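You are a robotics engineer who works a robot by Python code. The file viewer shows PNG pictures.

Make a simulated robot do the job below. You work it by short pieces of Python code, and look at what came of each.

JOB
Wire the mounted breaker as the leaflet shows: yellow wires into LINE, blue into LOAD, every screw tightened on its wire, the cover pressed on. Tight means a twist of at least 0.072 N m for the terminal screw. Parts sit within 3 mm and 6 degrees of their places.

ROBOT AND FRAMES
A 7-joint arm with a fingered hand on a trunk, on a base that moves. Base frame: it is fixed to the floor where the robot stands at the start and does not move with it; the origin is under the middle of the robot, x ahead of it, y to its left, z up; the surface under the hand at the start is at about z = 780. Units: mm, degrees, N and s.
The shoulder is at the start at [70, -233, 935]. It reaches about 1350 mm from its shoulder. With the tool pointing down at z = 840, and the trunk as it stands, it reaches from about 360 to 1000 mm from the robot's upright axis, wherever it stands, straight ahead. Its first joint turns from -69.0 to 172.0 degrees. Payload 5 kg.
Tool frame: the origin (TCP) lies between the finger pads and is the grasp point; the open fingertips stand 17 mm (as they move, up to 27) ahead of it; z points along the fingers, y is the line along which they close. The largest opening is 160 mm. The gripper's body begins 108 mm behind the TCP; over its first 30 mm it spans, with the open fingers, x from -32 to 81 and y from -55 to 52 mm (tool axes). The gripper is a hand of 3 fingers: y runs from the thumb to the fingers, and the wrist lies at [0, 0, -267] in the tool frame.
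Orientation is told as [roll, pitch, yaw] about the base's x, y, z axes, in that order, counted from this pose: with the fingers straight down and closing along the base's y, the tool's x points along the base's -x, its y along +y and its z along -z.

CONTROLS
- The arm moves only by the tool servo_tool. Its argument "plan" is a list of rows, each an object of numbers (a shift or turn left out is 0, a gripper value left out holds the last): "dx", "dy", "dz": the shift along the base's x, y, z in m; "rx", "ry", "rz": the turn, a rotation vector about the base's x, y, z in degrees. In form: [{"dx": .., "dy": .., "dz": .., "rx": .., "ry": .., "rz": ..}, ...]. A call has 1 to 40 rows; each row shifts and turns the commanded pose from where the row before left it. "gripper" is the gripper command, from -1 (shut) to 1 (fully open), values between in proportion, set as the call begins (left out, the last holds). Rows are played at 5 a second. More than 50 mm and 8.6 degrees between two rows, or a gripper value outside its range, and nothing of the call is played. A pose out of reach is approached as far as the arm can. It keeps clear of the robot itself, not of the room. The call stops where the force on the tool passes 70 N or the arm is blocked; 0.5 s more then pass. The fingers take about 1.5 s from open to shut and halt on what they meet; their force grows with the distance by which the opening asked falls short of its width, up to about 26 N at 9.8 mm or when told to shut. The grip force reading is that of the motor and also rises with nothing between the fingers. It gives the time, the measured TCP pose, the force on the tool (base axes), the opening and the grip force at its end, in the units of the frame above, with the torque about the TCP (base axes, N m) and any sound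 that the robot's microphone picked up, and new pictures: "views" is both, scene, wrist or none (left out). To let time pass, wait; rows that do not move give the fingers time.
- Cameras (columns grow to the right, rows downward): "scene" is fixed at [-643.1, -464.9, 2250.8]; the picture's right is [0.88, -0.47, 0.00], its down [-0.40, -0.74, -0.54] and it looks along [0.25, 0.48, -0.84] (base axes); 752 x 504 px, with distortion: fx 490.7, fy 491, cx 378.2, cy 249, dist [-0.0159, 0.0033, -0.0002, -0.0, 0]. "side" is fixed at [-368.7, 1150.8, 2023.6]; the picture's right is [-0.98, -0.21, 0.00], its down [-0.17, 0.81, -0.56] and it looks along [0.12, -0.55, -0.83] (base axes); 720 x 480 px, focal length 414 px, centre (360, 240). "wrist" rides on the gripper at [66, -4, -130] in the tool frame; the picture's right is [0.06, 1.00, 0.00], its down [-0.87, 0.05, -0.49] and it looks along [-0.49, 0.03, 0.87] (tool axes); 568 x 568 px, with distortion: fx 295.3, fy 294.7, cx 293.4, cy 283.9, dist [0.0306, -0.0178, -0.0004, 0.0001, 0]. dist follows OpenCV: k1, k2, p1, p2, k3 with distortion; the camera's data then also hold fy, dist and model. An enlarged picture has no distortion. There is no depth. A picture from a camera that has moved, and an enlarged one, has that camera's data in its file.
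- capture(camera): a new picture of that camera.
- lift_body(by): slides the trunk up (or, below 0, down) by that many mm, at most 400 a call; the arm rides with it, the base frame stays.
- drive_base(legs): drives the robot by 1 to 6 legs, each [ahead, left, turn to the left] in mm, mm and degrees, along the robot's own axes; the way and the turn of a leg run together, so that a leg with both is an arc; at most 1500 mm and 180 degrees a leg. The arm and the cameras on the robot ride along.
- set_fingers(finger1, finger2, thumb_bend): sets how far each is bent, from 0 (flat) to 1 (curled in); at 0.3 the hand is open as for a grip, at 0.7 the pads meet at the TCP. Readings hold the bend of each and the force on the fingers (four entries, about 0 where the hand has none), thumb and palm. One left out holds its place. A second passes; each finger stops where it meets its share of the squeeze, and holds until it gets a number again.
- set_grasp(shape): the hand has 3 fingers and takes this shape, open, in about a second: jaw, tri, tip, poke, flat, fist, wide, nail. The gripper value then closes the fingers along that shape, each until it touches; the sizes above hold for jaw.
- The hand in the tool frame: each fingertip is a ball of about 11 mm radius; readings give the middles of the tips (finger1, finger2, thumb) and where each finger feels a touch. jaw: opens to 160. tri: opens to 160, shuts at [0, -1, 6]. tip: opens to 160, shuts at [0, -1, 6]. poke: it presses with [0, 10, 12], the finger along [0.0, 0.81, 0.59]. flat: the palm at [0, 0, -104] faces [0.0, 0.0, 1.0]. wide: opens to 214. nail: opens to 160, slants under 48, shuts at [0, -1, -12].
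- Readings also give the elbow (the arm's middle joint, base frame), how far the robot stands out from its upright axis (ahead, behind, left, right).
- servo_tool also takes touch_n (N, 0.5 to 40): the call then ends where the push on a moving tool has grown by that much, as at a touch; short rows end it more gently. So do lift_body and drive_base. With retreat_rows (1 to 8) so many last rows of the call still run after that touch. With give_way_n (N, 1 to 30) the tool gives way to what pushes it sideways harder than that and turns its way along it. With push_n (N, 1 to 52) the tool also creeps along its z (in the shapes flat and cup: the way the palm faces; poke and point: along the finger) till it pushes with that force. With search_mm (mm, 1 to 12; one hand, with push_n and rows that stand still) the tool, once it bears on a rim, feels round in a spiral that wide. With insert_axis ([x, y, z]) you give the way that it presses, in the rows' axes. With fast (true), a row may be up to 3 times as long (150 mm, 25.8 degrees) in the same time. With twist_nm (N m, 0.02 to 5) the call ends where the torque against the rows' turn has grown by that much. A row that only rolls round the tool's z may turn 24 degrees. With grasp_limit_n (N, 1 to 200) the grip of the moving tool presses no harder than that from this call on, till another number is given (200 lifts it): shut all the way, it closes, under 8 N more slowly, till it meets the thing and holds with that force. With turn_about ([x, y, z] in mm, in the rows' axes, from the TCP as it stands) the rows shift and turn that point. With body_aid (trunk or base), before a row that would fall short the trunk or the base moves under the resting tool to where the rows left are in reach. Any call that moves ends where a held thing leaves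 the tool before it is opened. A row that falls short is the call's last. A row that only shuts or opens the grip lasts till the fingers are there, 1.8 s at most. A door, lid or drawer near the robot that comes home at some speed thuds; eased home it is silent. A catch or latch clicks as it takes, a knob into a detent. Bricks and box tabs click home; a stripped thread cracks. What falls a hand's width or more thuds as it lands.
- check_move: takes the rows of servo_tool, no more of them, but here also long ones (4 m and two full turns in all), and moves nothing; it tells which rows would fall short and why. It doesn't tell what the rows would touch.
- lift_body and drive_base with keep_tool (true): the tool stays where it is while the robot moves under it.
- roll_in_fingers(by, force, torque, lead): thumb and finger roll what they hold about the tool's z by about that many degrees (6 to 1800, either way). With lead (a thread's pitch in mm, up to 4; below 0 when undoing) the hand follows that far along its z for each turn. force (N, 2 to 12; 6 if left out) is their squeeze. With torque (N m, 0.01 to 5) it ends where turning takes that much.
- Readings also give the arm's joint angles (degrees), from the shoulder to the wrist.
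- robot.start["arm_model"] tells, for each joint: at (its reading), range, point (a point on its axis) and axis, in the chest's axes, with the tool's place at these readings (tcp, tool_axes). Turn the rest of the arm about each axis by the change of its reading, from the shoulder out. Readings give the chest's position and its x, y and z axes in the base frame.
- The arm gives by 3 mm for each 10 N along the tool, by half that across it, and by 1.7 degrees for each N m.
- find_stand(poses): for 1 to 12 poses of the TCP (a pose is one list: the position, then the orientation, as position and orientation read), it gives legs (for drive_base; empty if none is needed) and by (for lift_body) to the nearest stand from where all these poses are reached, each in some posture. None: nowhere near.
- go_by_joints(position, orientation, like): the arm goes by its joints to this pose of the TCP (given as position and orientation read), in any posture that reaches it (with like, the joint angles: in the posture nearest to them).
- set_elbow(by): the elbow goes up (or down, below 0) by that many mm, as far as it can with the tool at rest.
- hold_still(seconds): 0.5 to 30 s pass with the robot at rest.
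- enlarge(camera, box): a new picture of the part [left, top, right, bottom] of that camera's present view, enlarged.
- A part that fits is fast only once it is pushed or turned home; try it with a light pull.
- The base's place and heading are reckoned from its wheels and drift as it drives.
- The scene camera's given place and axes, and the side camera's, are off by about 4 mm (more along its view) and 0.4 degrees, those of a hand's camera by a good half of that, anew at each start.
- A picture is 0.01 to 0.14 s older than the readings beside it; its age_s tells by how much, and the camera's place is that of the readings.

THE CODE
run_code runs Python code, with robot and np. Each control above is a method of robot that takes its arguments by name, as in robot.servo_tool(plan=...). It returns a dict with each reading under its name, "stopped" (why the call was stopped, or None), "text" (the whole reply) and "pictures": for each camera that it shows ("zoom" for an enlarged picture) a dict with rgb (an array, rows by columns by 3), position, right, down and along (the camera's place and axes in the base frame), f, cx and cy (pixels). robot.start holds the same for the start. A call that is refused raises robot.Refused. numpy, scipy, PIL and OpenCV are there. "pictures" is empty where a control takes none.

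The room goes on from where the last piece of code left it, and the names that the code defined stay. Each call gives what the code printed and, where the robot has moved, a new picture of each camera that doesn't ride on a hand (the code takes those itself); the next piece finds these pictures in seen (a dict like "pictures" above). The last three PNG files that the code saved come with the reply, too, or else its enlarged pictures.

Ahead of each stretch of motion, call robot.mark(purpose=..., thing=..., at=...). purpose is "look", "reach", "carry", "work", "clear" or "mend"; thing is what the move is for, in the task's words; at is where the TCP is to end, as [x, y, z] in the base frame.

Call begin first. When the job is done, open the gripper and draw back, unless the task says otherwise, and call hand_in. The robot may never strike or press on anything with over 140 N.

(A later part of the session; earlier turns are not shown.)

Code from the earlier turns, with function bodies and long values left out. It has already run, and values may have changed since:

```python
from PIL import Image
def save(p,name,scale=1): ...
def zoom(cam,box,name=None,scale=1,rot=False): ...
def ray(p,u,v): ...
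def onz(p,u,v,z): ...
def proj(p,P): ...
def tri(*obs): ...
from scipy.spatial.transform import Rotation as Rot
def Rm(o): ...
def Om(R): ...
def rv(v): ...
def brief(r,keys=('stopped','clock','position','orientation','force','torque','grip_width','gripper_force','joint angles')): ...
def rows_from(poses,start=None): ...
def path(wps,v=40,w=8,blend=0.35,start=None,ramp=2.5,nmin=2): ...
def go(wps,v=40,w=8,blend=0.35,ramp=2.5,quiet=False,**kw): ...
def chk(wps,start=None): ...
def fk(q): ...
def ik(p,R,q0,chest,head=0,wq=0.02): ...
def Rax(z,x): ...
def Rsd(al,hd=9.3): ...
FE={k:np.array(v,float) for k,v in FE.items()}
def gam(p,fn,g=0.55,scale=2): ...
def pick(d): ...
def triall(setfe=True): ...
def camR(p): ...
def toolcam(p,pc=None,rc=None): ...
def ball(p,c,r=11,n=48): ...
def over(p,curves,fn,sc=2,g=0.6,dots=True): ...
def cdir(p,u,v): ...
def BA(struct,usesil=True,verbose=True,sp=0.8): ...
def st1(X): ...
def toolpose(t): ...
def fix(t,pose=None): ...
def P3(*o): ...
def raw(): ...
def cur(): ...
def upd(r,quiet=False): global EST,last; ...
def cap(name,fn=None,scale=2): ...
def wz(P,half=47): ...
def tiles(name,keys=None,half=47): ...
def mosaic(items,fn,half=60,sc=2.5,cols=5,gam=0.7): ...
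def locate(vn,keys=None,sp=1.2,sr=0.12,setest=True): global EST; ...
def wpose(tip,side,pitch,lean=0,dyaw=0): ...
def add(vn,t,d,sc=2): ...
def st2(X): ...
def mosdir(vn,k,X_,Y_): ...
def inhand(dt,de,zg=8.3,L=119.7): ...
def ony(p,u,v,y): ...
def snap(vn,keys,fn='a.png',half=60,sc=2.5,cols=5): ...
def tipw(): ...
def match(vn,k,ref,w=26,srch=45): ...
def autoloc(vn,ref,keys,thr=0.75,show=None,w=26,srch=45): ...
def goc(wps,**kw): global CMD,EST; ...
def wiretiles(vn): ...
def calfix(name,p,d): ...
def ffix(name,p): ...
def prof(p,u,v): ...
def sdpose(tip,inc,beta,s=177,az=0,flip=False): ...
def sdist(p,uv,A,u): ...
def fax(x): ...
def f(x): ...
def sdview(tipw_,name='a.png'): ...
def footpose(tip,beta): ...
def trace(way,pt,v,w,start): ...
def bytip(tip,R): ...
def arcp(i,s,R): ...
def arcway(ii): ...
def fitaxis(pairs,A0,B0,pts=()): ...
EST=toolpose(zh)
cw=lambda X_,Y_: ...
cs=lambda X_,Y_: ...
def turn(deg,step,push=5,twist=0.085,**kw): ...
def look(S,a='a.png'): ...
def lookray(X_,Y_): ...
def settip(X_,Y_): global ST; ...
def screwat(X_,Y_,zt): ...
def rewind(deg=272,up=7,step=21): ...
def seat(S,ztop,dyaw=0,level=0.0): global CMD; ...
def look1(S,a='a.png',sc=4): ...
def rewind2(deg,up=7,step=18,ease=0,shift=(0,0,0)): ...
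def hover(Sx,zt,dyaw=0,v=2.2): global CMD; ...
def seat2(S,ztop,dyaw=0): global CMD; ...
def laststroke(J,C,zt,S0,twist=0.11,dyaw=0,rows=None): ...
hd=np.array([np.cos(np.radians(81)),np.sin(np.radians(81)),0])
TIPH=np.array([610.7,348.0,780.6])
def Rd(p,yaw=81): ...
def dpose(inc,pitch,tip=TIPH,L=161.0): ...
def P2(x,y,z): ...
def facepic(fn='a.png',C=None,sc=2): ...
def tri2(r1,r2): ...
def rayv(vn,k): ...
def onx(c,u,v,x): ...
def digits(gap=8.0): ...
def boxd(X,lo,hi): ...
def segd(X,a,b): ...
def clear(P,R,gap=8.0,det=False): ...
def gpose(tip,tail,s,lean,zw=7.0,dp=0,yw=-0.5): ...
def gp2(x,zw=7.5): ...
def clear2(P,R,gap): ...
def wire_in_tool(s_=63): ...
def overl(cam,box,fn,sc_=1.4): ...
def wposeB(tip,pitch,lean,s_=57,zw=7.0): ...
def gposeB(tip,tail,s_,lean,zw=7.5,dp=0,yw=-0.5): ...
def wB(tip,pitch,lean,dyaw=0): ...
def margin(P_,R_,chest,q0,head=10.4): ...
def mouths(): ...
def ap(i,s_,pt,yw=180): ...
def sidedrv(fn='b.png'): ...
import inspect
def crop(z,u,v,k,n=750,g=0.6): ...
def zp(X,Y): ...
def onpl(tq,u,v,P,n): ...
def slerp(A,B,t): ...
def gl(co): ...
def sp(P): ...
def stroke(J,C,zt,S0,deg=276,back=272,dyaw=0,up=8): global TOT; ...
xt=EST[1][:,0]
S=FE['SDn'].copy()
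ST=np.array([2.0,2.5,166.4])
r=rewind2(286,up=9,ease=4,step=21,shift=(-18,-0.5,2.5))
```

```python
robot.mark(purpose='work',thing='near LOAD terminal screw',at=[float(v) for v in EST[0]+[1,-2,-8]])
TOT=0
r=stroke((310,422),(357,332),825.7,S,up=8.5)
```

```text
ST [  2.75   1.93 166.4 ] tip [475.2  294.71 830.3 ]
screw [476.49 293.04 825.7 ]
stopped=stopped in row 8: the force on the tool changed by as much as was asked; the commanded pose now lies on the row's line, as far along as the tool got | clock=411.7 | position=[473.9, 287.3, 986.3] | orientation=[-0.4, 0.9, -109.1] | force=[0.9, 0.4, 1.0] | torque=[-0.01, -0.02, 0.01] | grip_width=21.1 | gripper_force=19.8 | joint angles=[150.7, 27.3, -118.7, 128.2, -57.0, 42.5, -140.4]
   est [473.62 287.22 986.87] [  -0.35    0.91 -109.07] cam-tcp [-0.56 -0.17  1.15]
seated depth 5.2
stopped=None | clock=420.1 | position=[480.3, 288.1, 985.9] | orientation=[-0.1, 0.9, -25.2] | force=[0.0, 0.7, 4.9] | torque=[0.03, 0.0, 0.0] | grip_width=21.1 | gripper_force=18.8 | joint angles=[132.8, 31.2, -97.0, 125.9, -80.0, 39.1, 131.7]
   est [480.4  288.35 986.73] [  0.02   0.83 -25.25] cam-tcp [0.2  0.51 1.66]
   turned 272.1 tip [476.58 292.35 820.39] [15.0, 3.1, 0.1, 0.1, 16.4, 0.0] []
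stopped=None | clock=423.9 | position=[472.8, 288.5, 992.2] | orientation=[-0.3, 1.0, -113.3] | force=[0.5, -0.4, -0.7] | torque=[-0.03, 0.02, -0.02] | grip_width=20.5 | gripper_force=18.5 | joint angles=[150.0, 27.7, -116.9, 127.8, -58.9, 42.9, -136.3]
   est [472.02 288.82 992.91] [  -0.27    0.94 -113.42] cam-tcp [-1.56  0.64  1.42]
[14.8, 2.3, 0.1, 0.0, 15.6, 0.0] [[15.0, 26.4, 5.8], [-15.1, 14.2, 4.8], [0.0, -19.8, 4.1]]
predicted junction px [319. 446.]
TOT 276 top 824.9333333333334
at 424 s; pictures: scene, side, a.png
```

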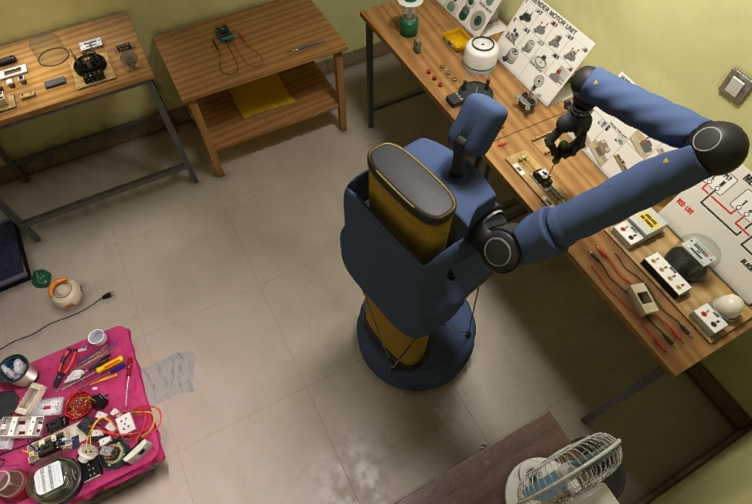

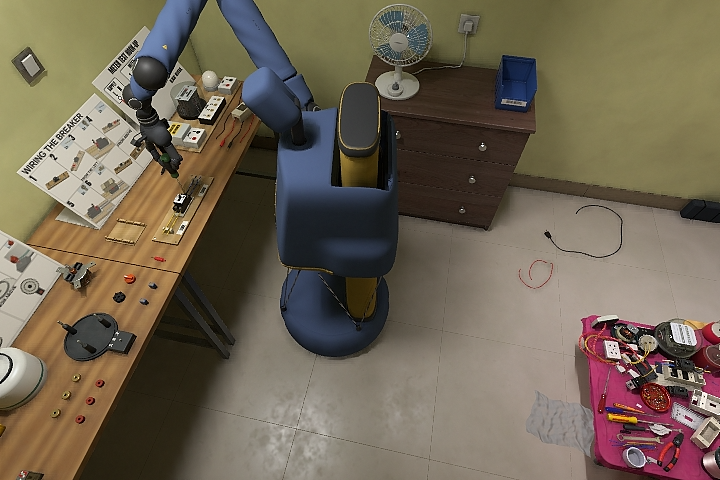

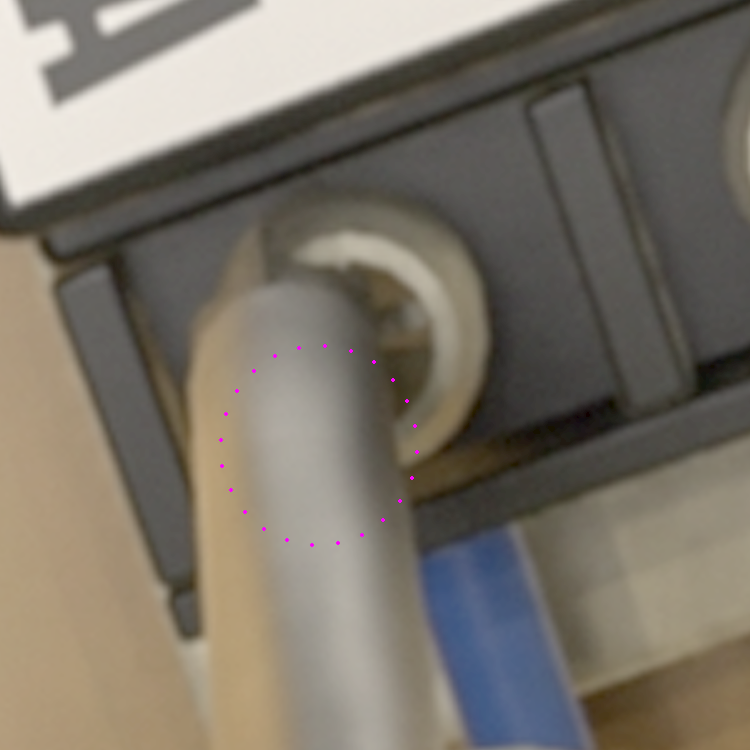

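```python
r=stroke((290,383),(350,341),824.93,S,up=8.5)
```

```text
ST [  4.82   0.8  166.4 ] tip [475.04 295.73 826.61]
screw [476.29 292.84 824.93]
stopped=stopped in row 9: the force on the tool changed by as much as was asked; the commanded pose now lies on the row's line, as far along as the tool got | clock=426.2 | position=[473.8, 286.1, 987.6] | orientation=[-0.4, 1.0, -113.1] | force=[-0.4, 0.3, 1.1] | torque=[-0.01, 0.02, 0.03] | grip_width=20.5 | gripper_force=19.1 | joint angles=[149.5, 28.1, -117.2, 128.2, -58.9, 42.2, -136.8]
   est [473.49 285.92 987.34] [  -0.36    0.98 -113.23] cam-tcp [-0.63 -0.36 -0.53]
seated depth 3.9
stopped=None | clock=434.6 | position=[481.2, 289.3, 985.8] | orientation=[-0.3, 0.9, -29.4] | force=[0.7, -0.1, 4.2] | torque=[-0.05, -0.02, -0.01] | grip_width=20.8 | gripper_force=19.1 | joint angles=[131.8, 31.1, -95.9, 125.5, -81.3, 38.8, 135.4]
   est [481.82 288.79 985.82] [ -0.13   0.83 -29.48] cam-tcp [ 1.23 -1.01  0.05]
   turned 272.2 tip [475.73 292.73 819.51] [15.2, 2.5, 0.0, 0.0, 16.5, 0.1] []
stopped=None | clock=438.5 | position=[473.3, 286.8, 993.4] | orientation=[-0.2, 0.8, -117.4] | force=[-0.3, -1.0, -0.6] | torque=[-0.02, -0.01, -0.01] | grip_width=21.0 | gripper_force=18.9 | joint angles=[151.1, 27.3, -118.4, 127.9, -57.7, 43.0, -132.4]
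   est [473.18 286.94 993.45] [  -0.11    0.88 -117.43] cam-tcp [-0.24  0.27  0.09]
[14.5, 2.2, 0.1, 0.1, 15.3, 0.0] [[15.0, 26.4, 5.8], [-15.1, 14.2, 4.8], [0.0, -19.8, 4.1]]
predicted junction px [367. 443.]
TOT 552 top 824.1633333333333
at 438 s; pictures: scene, side, a.png
```

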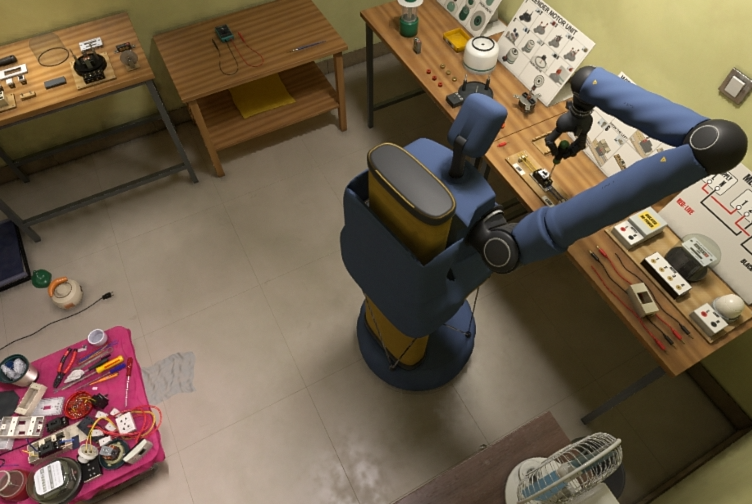

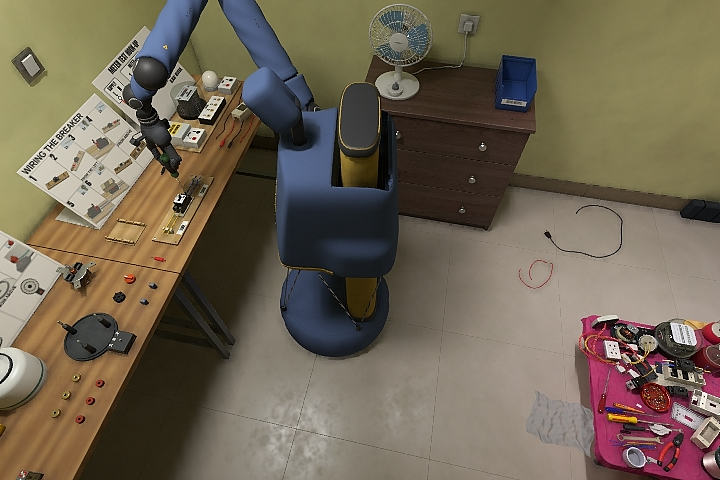

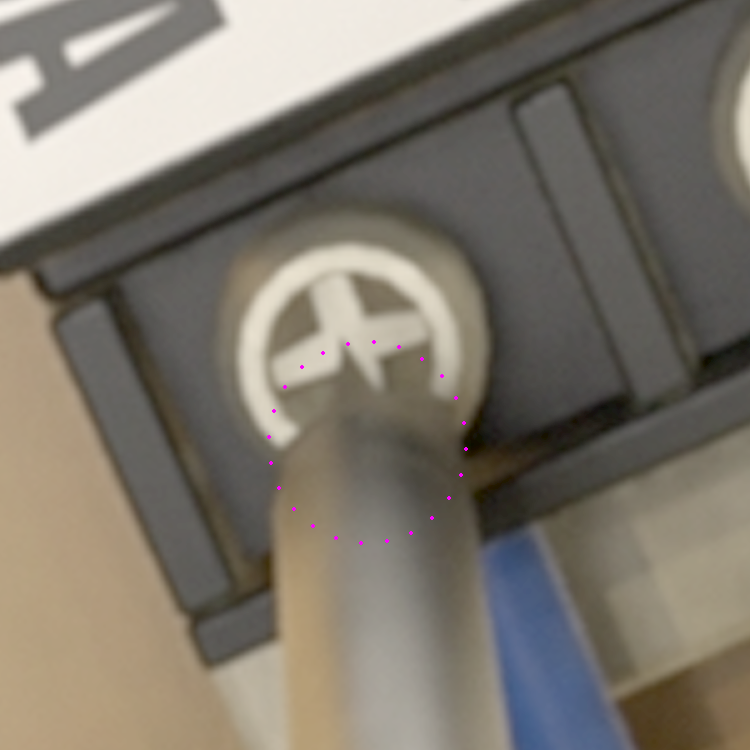

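```python
r=stroke((375,532),(349,354),824.16,S,up=8.5)
```

```text
ST [  1.81   1.26 166.4 ] tip [476.03 290.39 827.09]
screw [476.18 292.49 824.16]
stopped=stopped in row 8: the force on the tool changed by as much as was asked; the commanded pose now lies on the row's line, as far along as the tool got | clock=440.5 | position=[472.7, 288.7, 985.5] | orientation=[-0.3, 0.9, -117.5] | force=[0.4, -1.0, 0.3] | torque=[-0.02, 0.01, 0.0] | grip_width=21.1 | gripper_force=19.0 | joint angles=[150.8, 27.0, -118.8, 128.2, -56.9, 42.3, -131.7]
   est [473.22 288.15 985.47] [  -0.1     0.93 -117.51] cam-tcp [ 1.03 -1.09 -0.06]
seated depth 5.0
stopped=None | clock=449.0 | position=[478.7, 289.5, 984.0] | orientation=[-0.1, 1.0, -33.4] | force=[-0.1, -1.0, 6.3] | torque=[-0.05, -0.02, -0.01] | grip_width=22.0 | gripper_force=18.4 | joint angles=[132.6, 31.2, -96.8, 125.9, -80.0, 39.0, 139.9]
   est [478.99 289.69 984.77] [ -0.06   1.03 -33.4 ] cam-tcp [0.57 0.38 1.53]
   turned 271.6 tip [475.59 293.23 818.43] [15.2, 2.3, 0.0, 0.0, 16.5, 0.0] []
stopped=None | clock=452.8 | position=[472.5, 290.4, 991.3] | orientation=[-0.3, 0.9, -121.3] | force=[-0.6, 0.0, -0.8] | torque=[-0.01, 0.02, -0.03] | grip_width=21.8 | gripper_force=19.2 | joint angles=[149.9, 27.5, -116.8, 127.7, -59.1, 42.8, -128.4]
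   est [473.65 290.47 992.13] [  -0.09    0.92 -121.35] cam-tcp [2.3  0.14 1.65]
[14.3, 2.1, 0.1, 0.0, 15.1, 0.1] [[14.7, 26.0, 5.7], [-15.1, 14.2, 4.8], [0.3, -18.4, 4.3]]
predicted junction px [352. 425.]
TOT 828 top 823.3933333333333
at 453 s; pictures: scene, side, a.png
```

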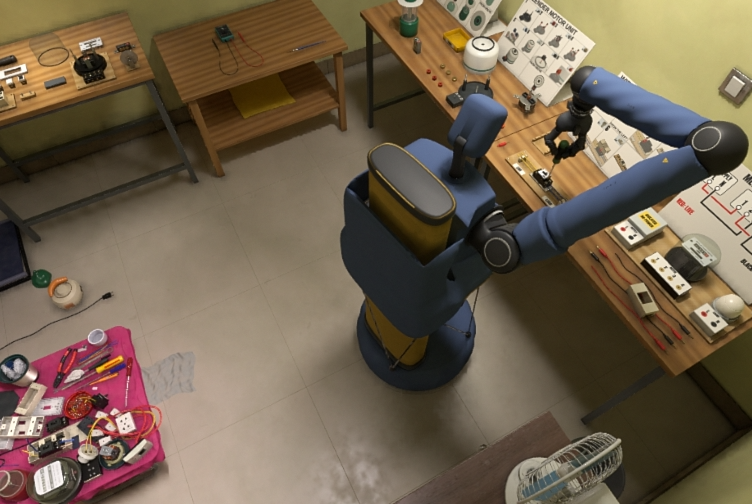

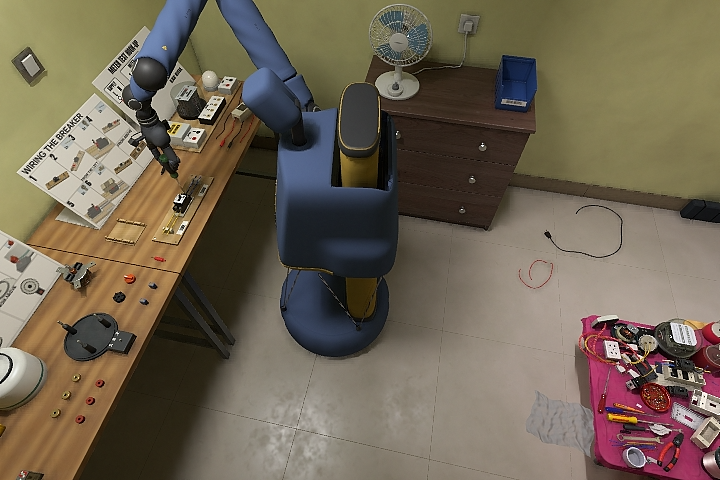

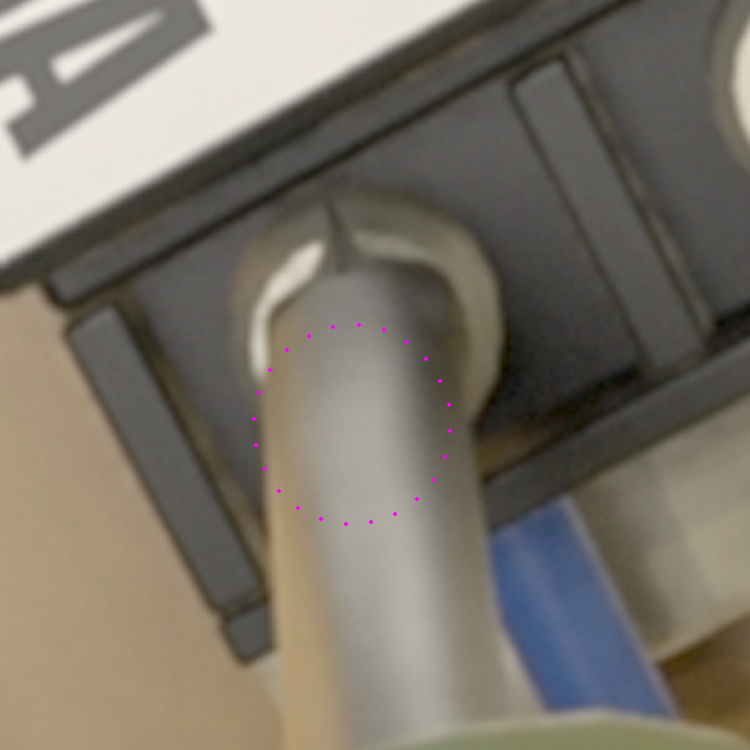

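```python
r=laststroke((364,368),(361,341),823.39,S)
```

```text
ST [  3.78   1.54 166.4 ] tip [478.11 295.31 825.81]
screw [476.8  292.72 823.39]
stopped=stopped in row 8: the force on the tool changed by as much as was asked; the commanded pose now lies on the row's line, as far along as the tool got | clock=455.0 | position=[472.2, 288.6, 984.7] | orientation=[-0.3, 0.8, -121.6] | force=[-0.5, -1.2, 0.8] | torque=[-0.03, 0.02, 0.0] | grip_width=21.9 | gripper_force=20.1 | joint angles=[149.4, 27.8, -116.8, 128.3, -59.0, 42.0, -127.9]
   est [472.6  288.44 984.6 ] [  -0.13    0.87 -121.71] cam-tcp [ 0.8  -0.31 -0.19]
seated depth 5.1
stopped=stopped in row 36: the torque grew by the amount asked; the commanded pose is now the measured one | clock=464.0 | position=[481.6, 288.4, 983.3] | orientation=[0.3, 1.1, -18.6] | force=[0.4, 0.2, 1.1] | torque=[0.01, -0.02, 0.06] | grip_width=21.8 | gripper_force=18.3 | joint angles=[132.5, 31.4, -96.8, 125.7, -80.1, 39.0, 124.8]
   est [481.28 288.98 984.42] [  0.29   1.23 -18.7 ] cam-tcp [-0.65  1.15  2.23]
turned 256.9884924137708
clock: 464.0
position: [481.6, 288.4, 983.3]
orientation: [0.3, 1.1, -18.6]
force: [0.4, 0.2, 1.1]
torque: [0.01, -0.02, 0.06]
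grip_width: 21.8
gripper_force: 18.3
shape: jaw
bend: [0.62, 0.69, 0.65]
finger forces: [14.1, 2.2, 0.0, 0.1, 15.2, 0.0]
fingertips: [[15.3, 27.1, 5.4], [-15.1, 14.2, 4.8], [0.3, -18.4, 4.3]]
touch: [[13.2, 20.1, 5.3], [-7.6, 10.1, 5.0], [2.1, -11.8, 4.1]]
joint angles: [132.5, 31.4, -96.8, 1
predicted junction px [426. 381.]
at 464 s; pictures: scene, side, a.png
```

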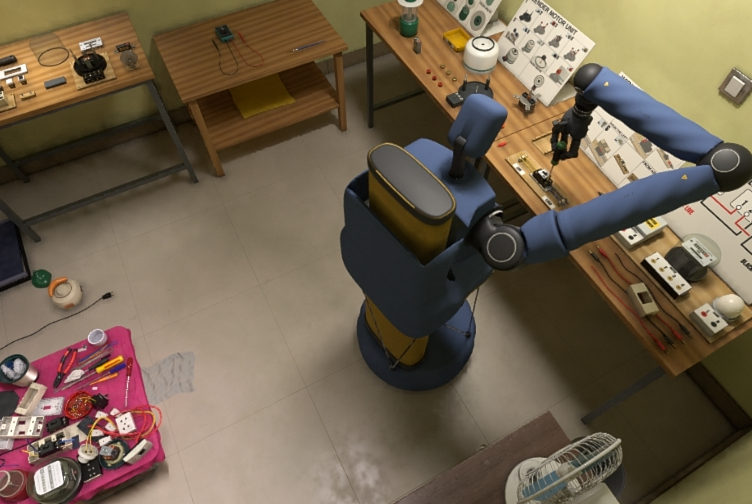

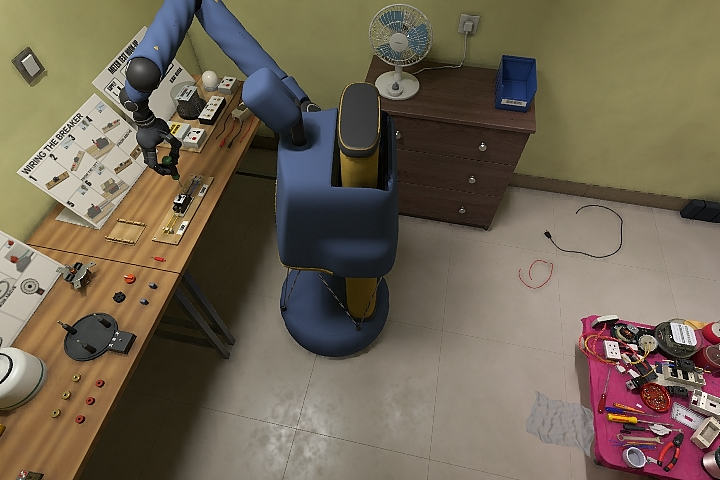

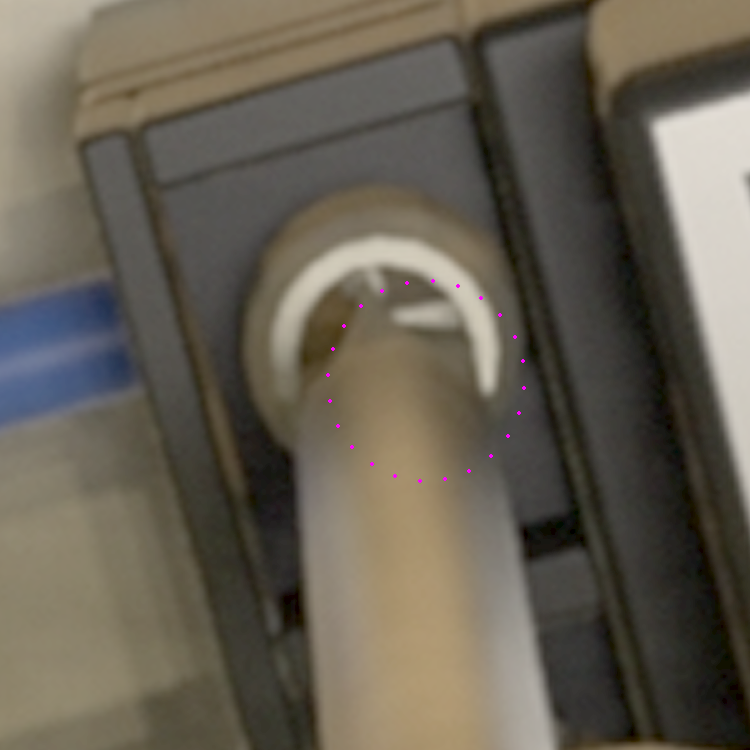

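```python
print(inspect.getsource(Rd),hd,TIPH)
GRIP=np.array([5.5,3.0,5.0]); ST=np.array([3.0,1.5,166.0])
Ra=EST[1]; Rb=Rd(-27); t0=EST[0]+EST[1]@ST; print(t0,Om(Rb))
Re=Rot.from_euler('z',4,degrees=True).as_matrix()@Ra
wps=[bytip([t0[0],t0[1],t0[2]+1],Re),bytip([t0[0],t0[1]-0.5,838],Re),bytip([490,284,862],slerp(Re,Rb,0.15)),bytip([565,312,850],slerp(Re,Rb,0.72)),bytip(TIPH+[0,0,9],Rb)]
arc=[dpose(a,b) for a,b in [(63,-27),(56,-24),(48,-20.5),(40,-17),(32,-13),(24,-9),(17,-5.5)]]
for w_ in wps+arc: print(w_[0],Om(w_[1]))
r=chk(wps+arc+[(np.array([584.3,185,798.5]),Rm([0,2.5,85.5]))],EST)
Image.new('RGB',(8,8)).save('a.png')
```

```text
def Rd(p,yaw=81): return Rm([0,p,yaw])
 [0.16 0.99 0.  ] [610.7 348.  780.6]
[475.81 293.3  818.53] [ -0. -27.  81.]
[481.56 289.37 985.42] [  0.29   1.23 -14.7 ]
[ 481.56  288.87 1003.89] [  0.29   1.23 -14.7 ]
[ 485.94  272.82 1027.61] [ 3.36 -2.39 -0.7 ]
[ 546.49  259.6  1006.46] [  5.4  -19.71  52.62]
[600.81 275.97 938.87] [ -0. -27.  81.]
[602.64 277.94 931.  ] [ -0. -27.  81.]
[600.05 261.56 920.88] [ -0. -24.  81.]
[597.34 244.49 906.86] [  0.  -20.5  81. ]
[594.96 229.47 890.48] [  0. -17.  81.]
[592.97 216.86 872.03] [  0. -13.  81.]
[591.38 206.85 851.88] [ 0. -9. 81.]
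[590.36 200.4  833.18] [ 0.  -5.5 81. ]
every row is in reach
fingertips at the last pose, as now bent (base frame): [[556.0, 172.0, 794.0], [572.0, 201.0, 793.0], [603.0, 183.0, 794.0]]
at 464 s; pictures: scene, side, a.png
```

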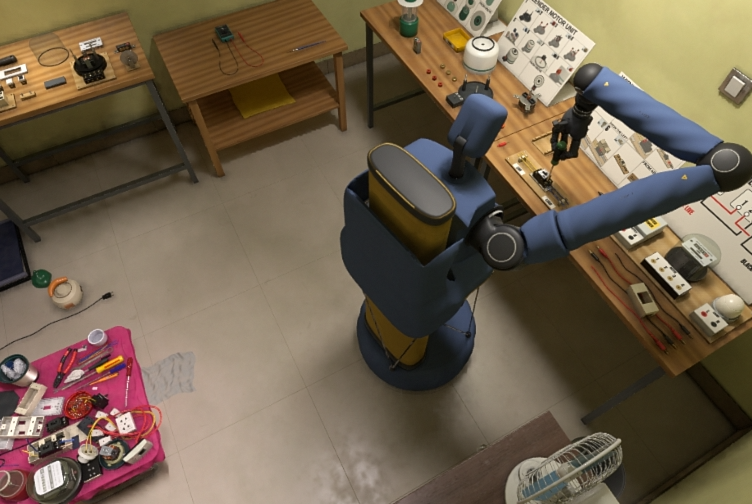

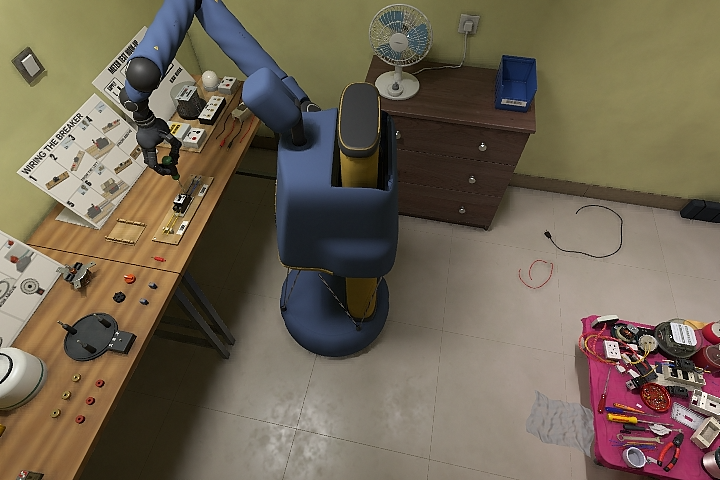

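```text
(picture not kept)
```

```python
robot.mark(purpose='carry',thing='screwdriver back to its place',at=[587.,190.,798.5])
CMD=EST
r=goc(wps,v=24,w=8,blend=0.4,ramp=4)
print(r['fingertips'],r['finger forces'],'tip',EST[0]+EST[1]@ST)
p=cap('cur','a.png',2)
s=zoom('side',[120,130,230,240],'b.png')
```

```text
stopped=None | clock=467.9 | position=[602.0, 275.3, 938.2] | orientation=[0.1, -27.4, 80.7] | force=[0.0, -0.4, -0.9] | torque=[-0.05, -0.01, -0.03] | grip_width=21.7 | gripper_force=19.2 | joint angles=[132.3, 48.3, -112.5, 125.4, -53.0, 23.3, 16.1]
   est [601.47 275.61 938.63] [  0.22 -27.44  80.63] cam-tcp [-1.05  0.62  0.85]
[[15.5, 27.7, 6.1], [-15.1, 14.2, 4.8], [0.3, -18.4, 4.3]] [13.9, 2.2, 0.0, 0.0, 14.4, 0.0] tip [611.38 348.8  789.92]
at 468 s; pictures: scene, side, a.png, b.png
```

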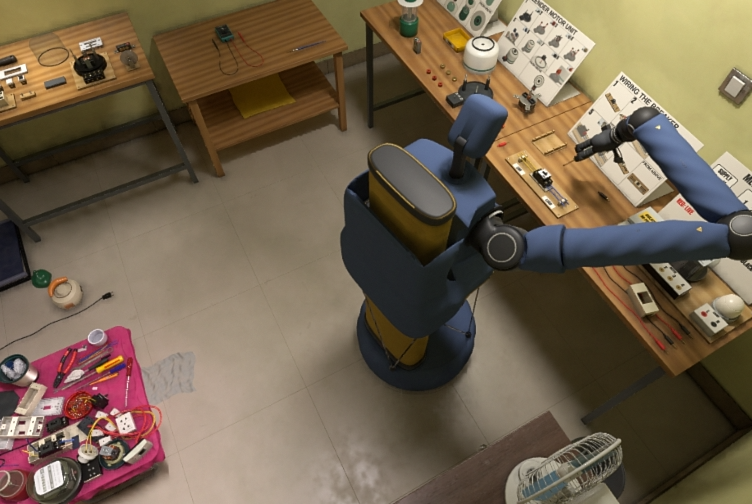

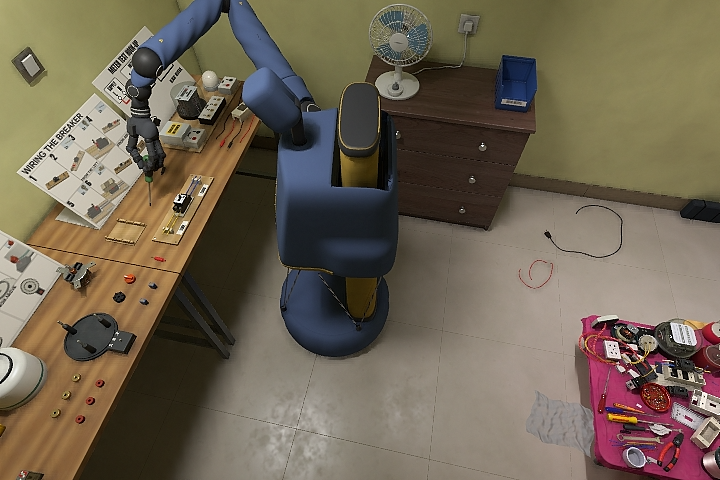

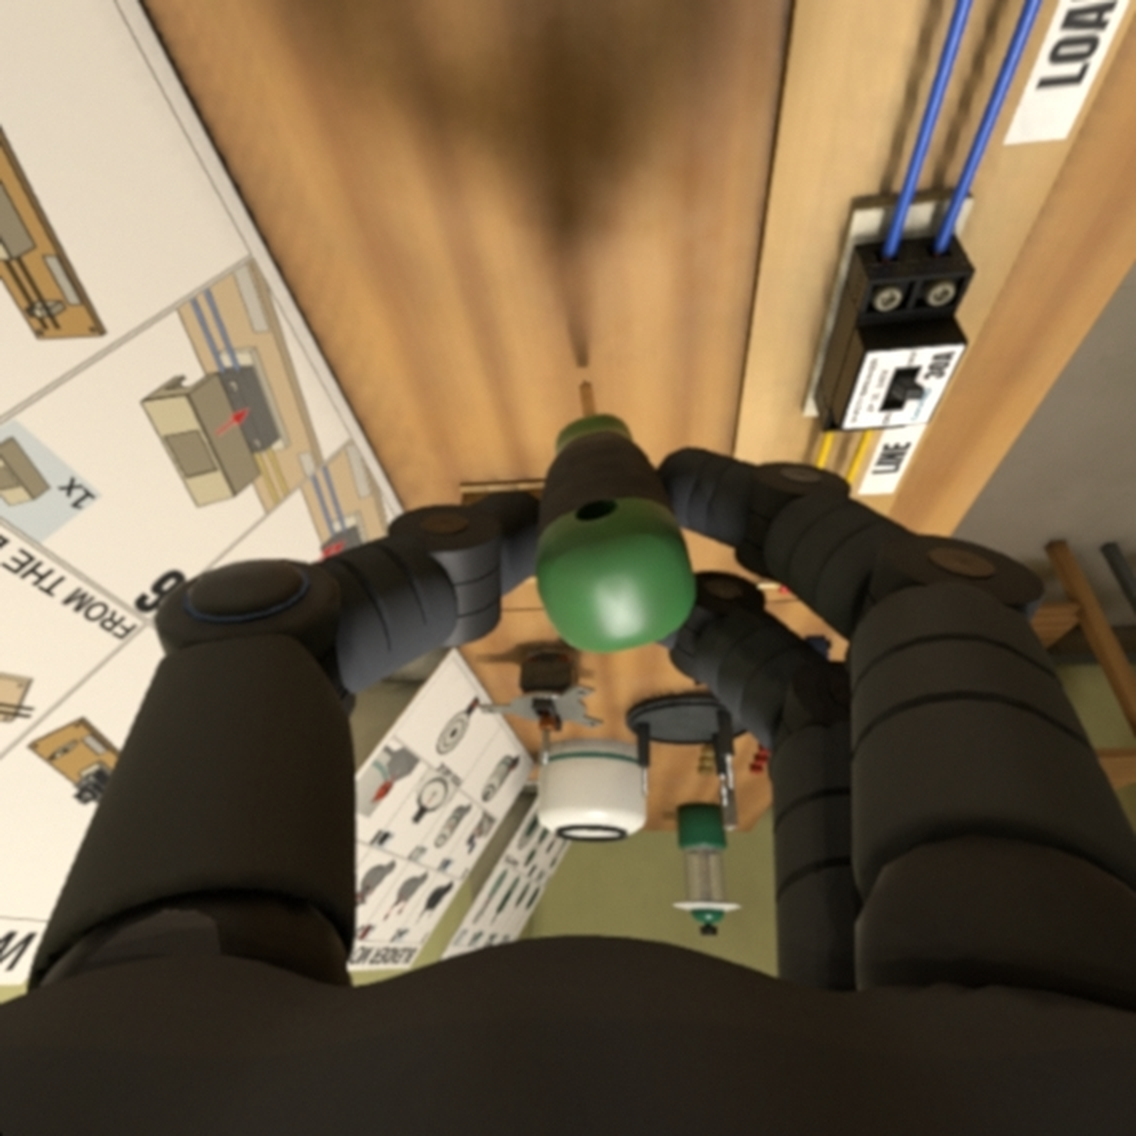

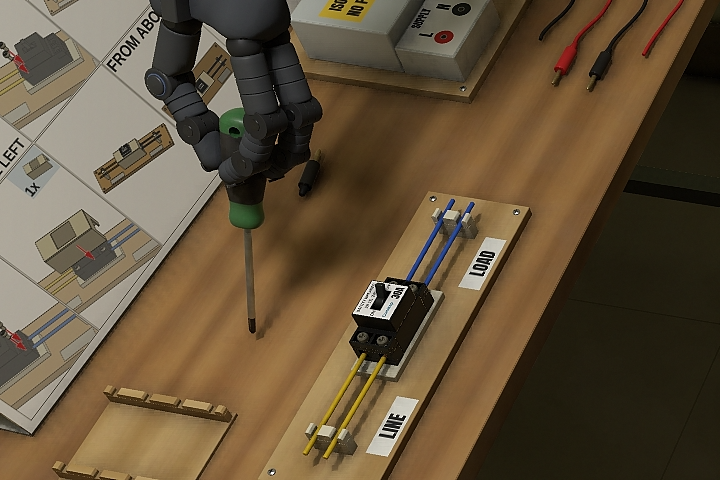

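```python
CMD=EST
r=goc(arc,v=11,w=4,blend=0.45,ramp=2.5,grasp_limit_n=4.5)
print(r['fingertips'],r['finger forces'],r['force'])
p=cap('cur','a.png',2)
s=zoom('side',[120,130,230,240],'b.png')
```

```text
stopped=stopped in row 15: the held thing left the tool; the commanded pose is now the measured one | clock=471.4 | position=[589.0, 200.2, 836.2] | orientation=[-0.1, -5.9, 81.1] | force=[-0.1, 0.8, 0.0] | torque=[0.01, -0.01, 0.01] | grip_width=17.0 | gripper_force=0.0 | joint angles=[131.6, 40.7, -120.9, 126.0, -64.5, 22.0, 12.4]
   est [589.38 200.73 835.97] [-0.09 -5.81 81.16] cam-tcp [ 0.76  1.07 -0.46]
[[14.9, 20.1, 6.4], [-15.0, 15.9, 6.4], [-0.9, -21.4, 4.7]] [0.0, 0.0, 0.1, 0.0, 0.0, 0.0] [-0.1, 0.8, 0.0]
at 472 s; pictures: scene, side, a.png, b.png
```

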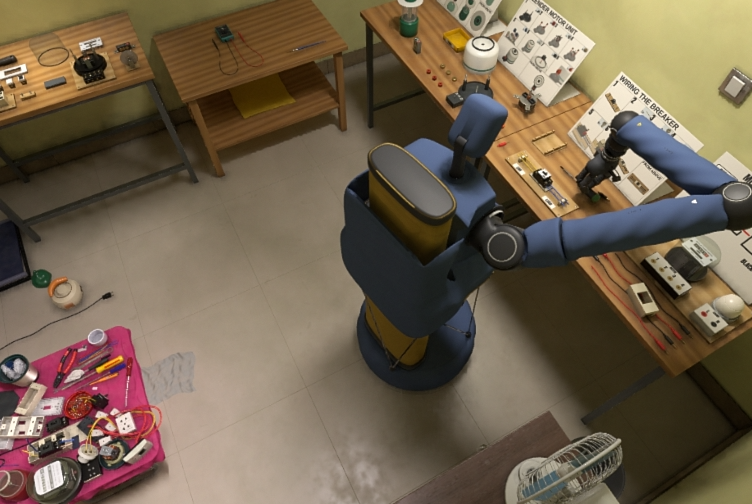

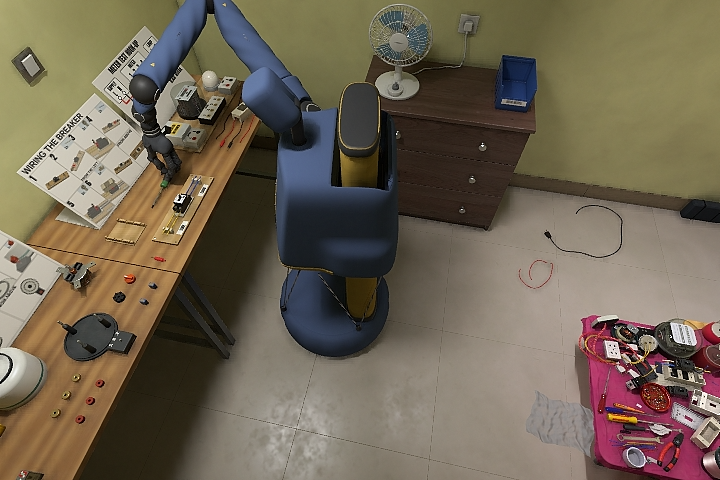

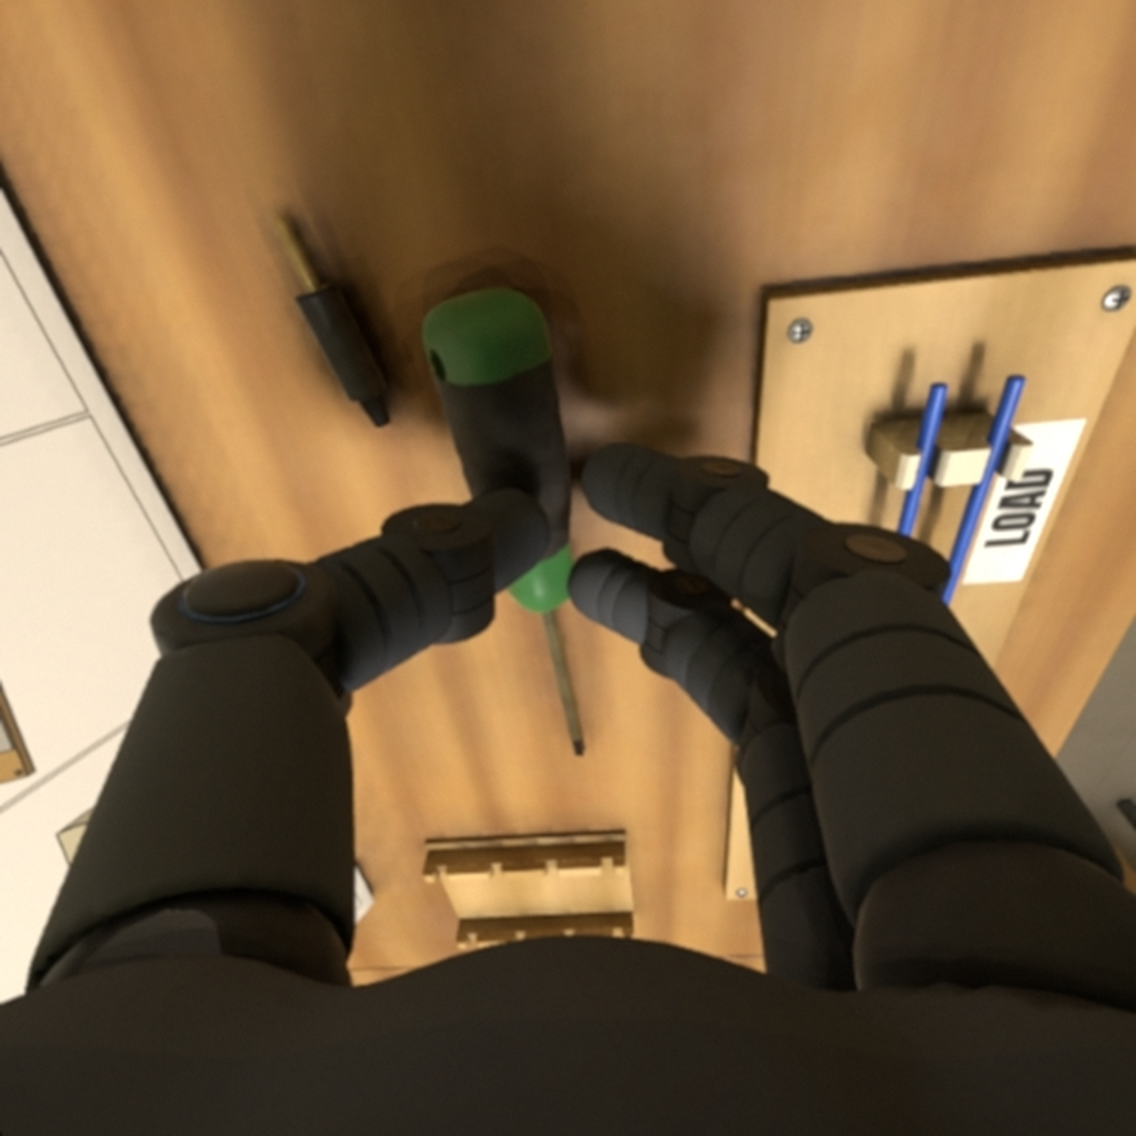

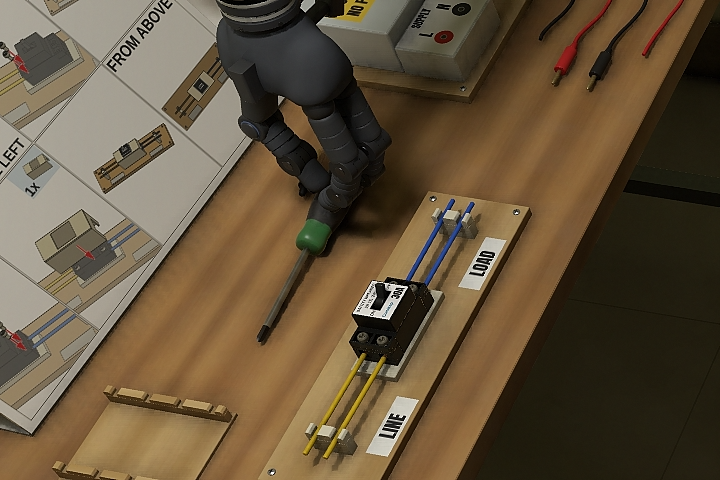

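```python
q=fix(p,EST)
print('tip',onz(q,579/2,752/2,785),'butt',onz(q,485/2,318/2,796),'collar',onz(q,543/2,600/2,793),'plug',onz(q,278/2,215/2,784),onz(q,382/2,422/2,784))
sA=zoom('scene',[600,255,690,345]); sB=zoom('side',[205,80,285,140])
print(sA['rgb'].shape,sB['rgb'].shape)
def sv(pic,fn,k=2,g=0.7): 
    a_=np.asarray(pic['rgb']).astype(float); Image.fromarray((255*(a_/255.)**g).astype(np.uint8)).resize((int(a_.shape[1]*k),int(a_.shape[0]*k)),Image.BICUBIC).save(fn)
sv(sA,'a.png'); sv(sB,'b.png')
```

```text
tip [607.2  350.33 785.  ] butt [612.15 152.71 796.  ] collar [610.37 251.38 793.  ] plug [663.07 125.81 784.  ] [652.83 182.81 784.  ]
(503, 752, 3) (480, 720, 3)
at 472 s; pictures: a.png, b.png
```

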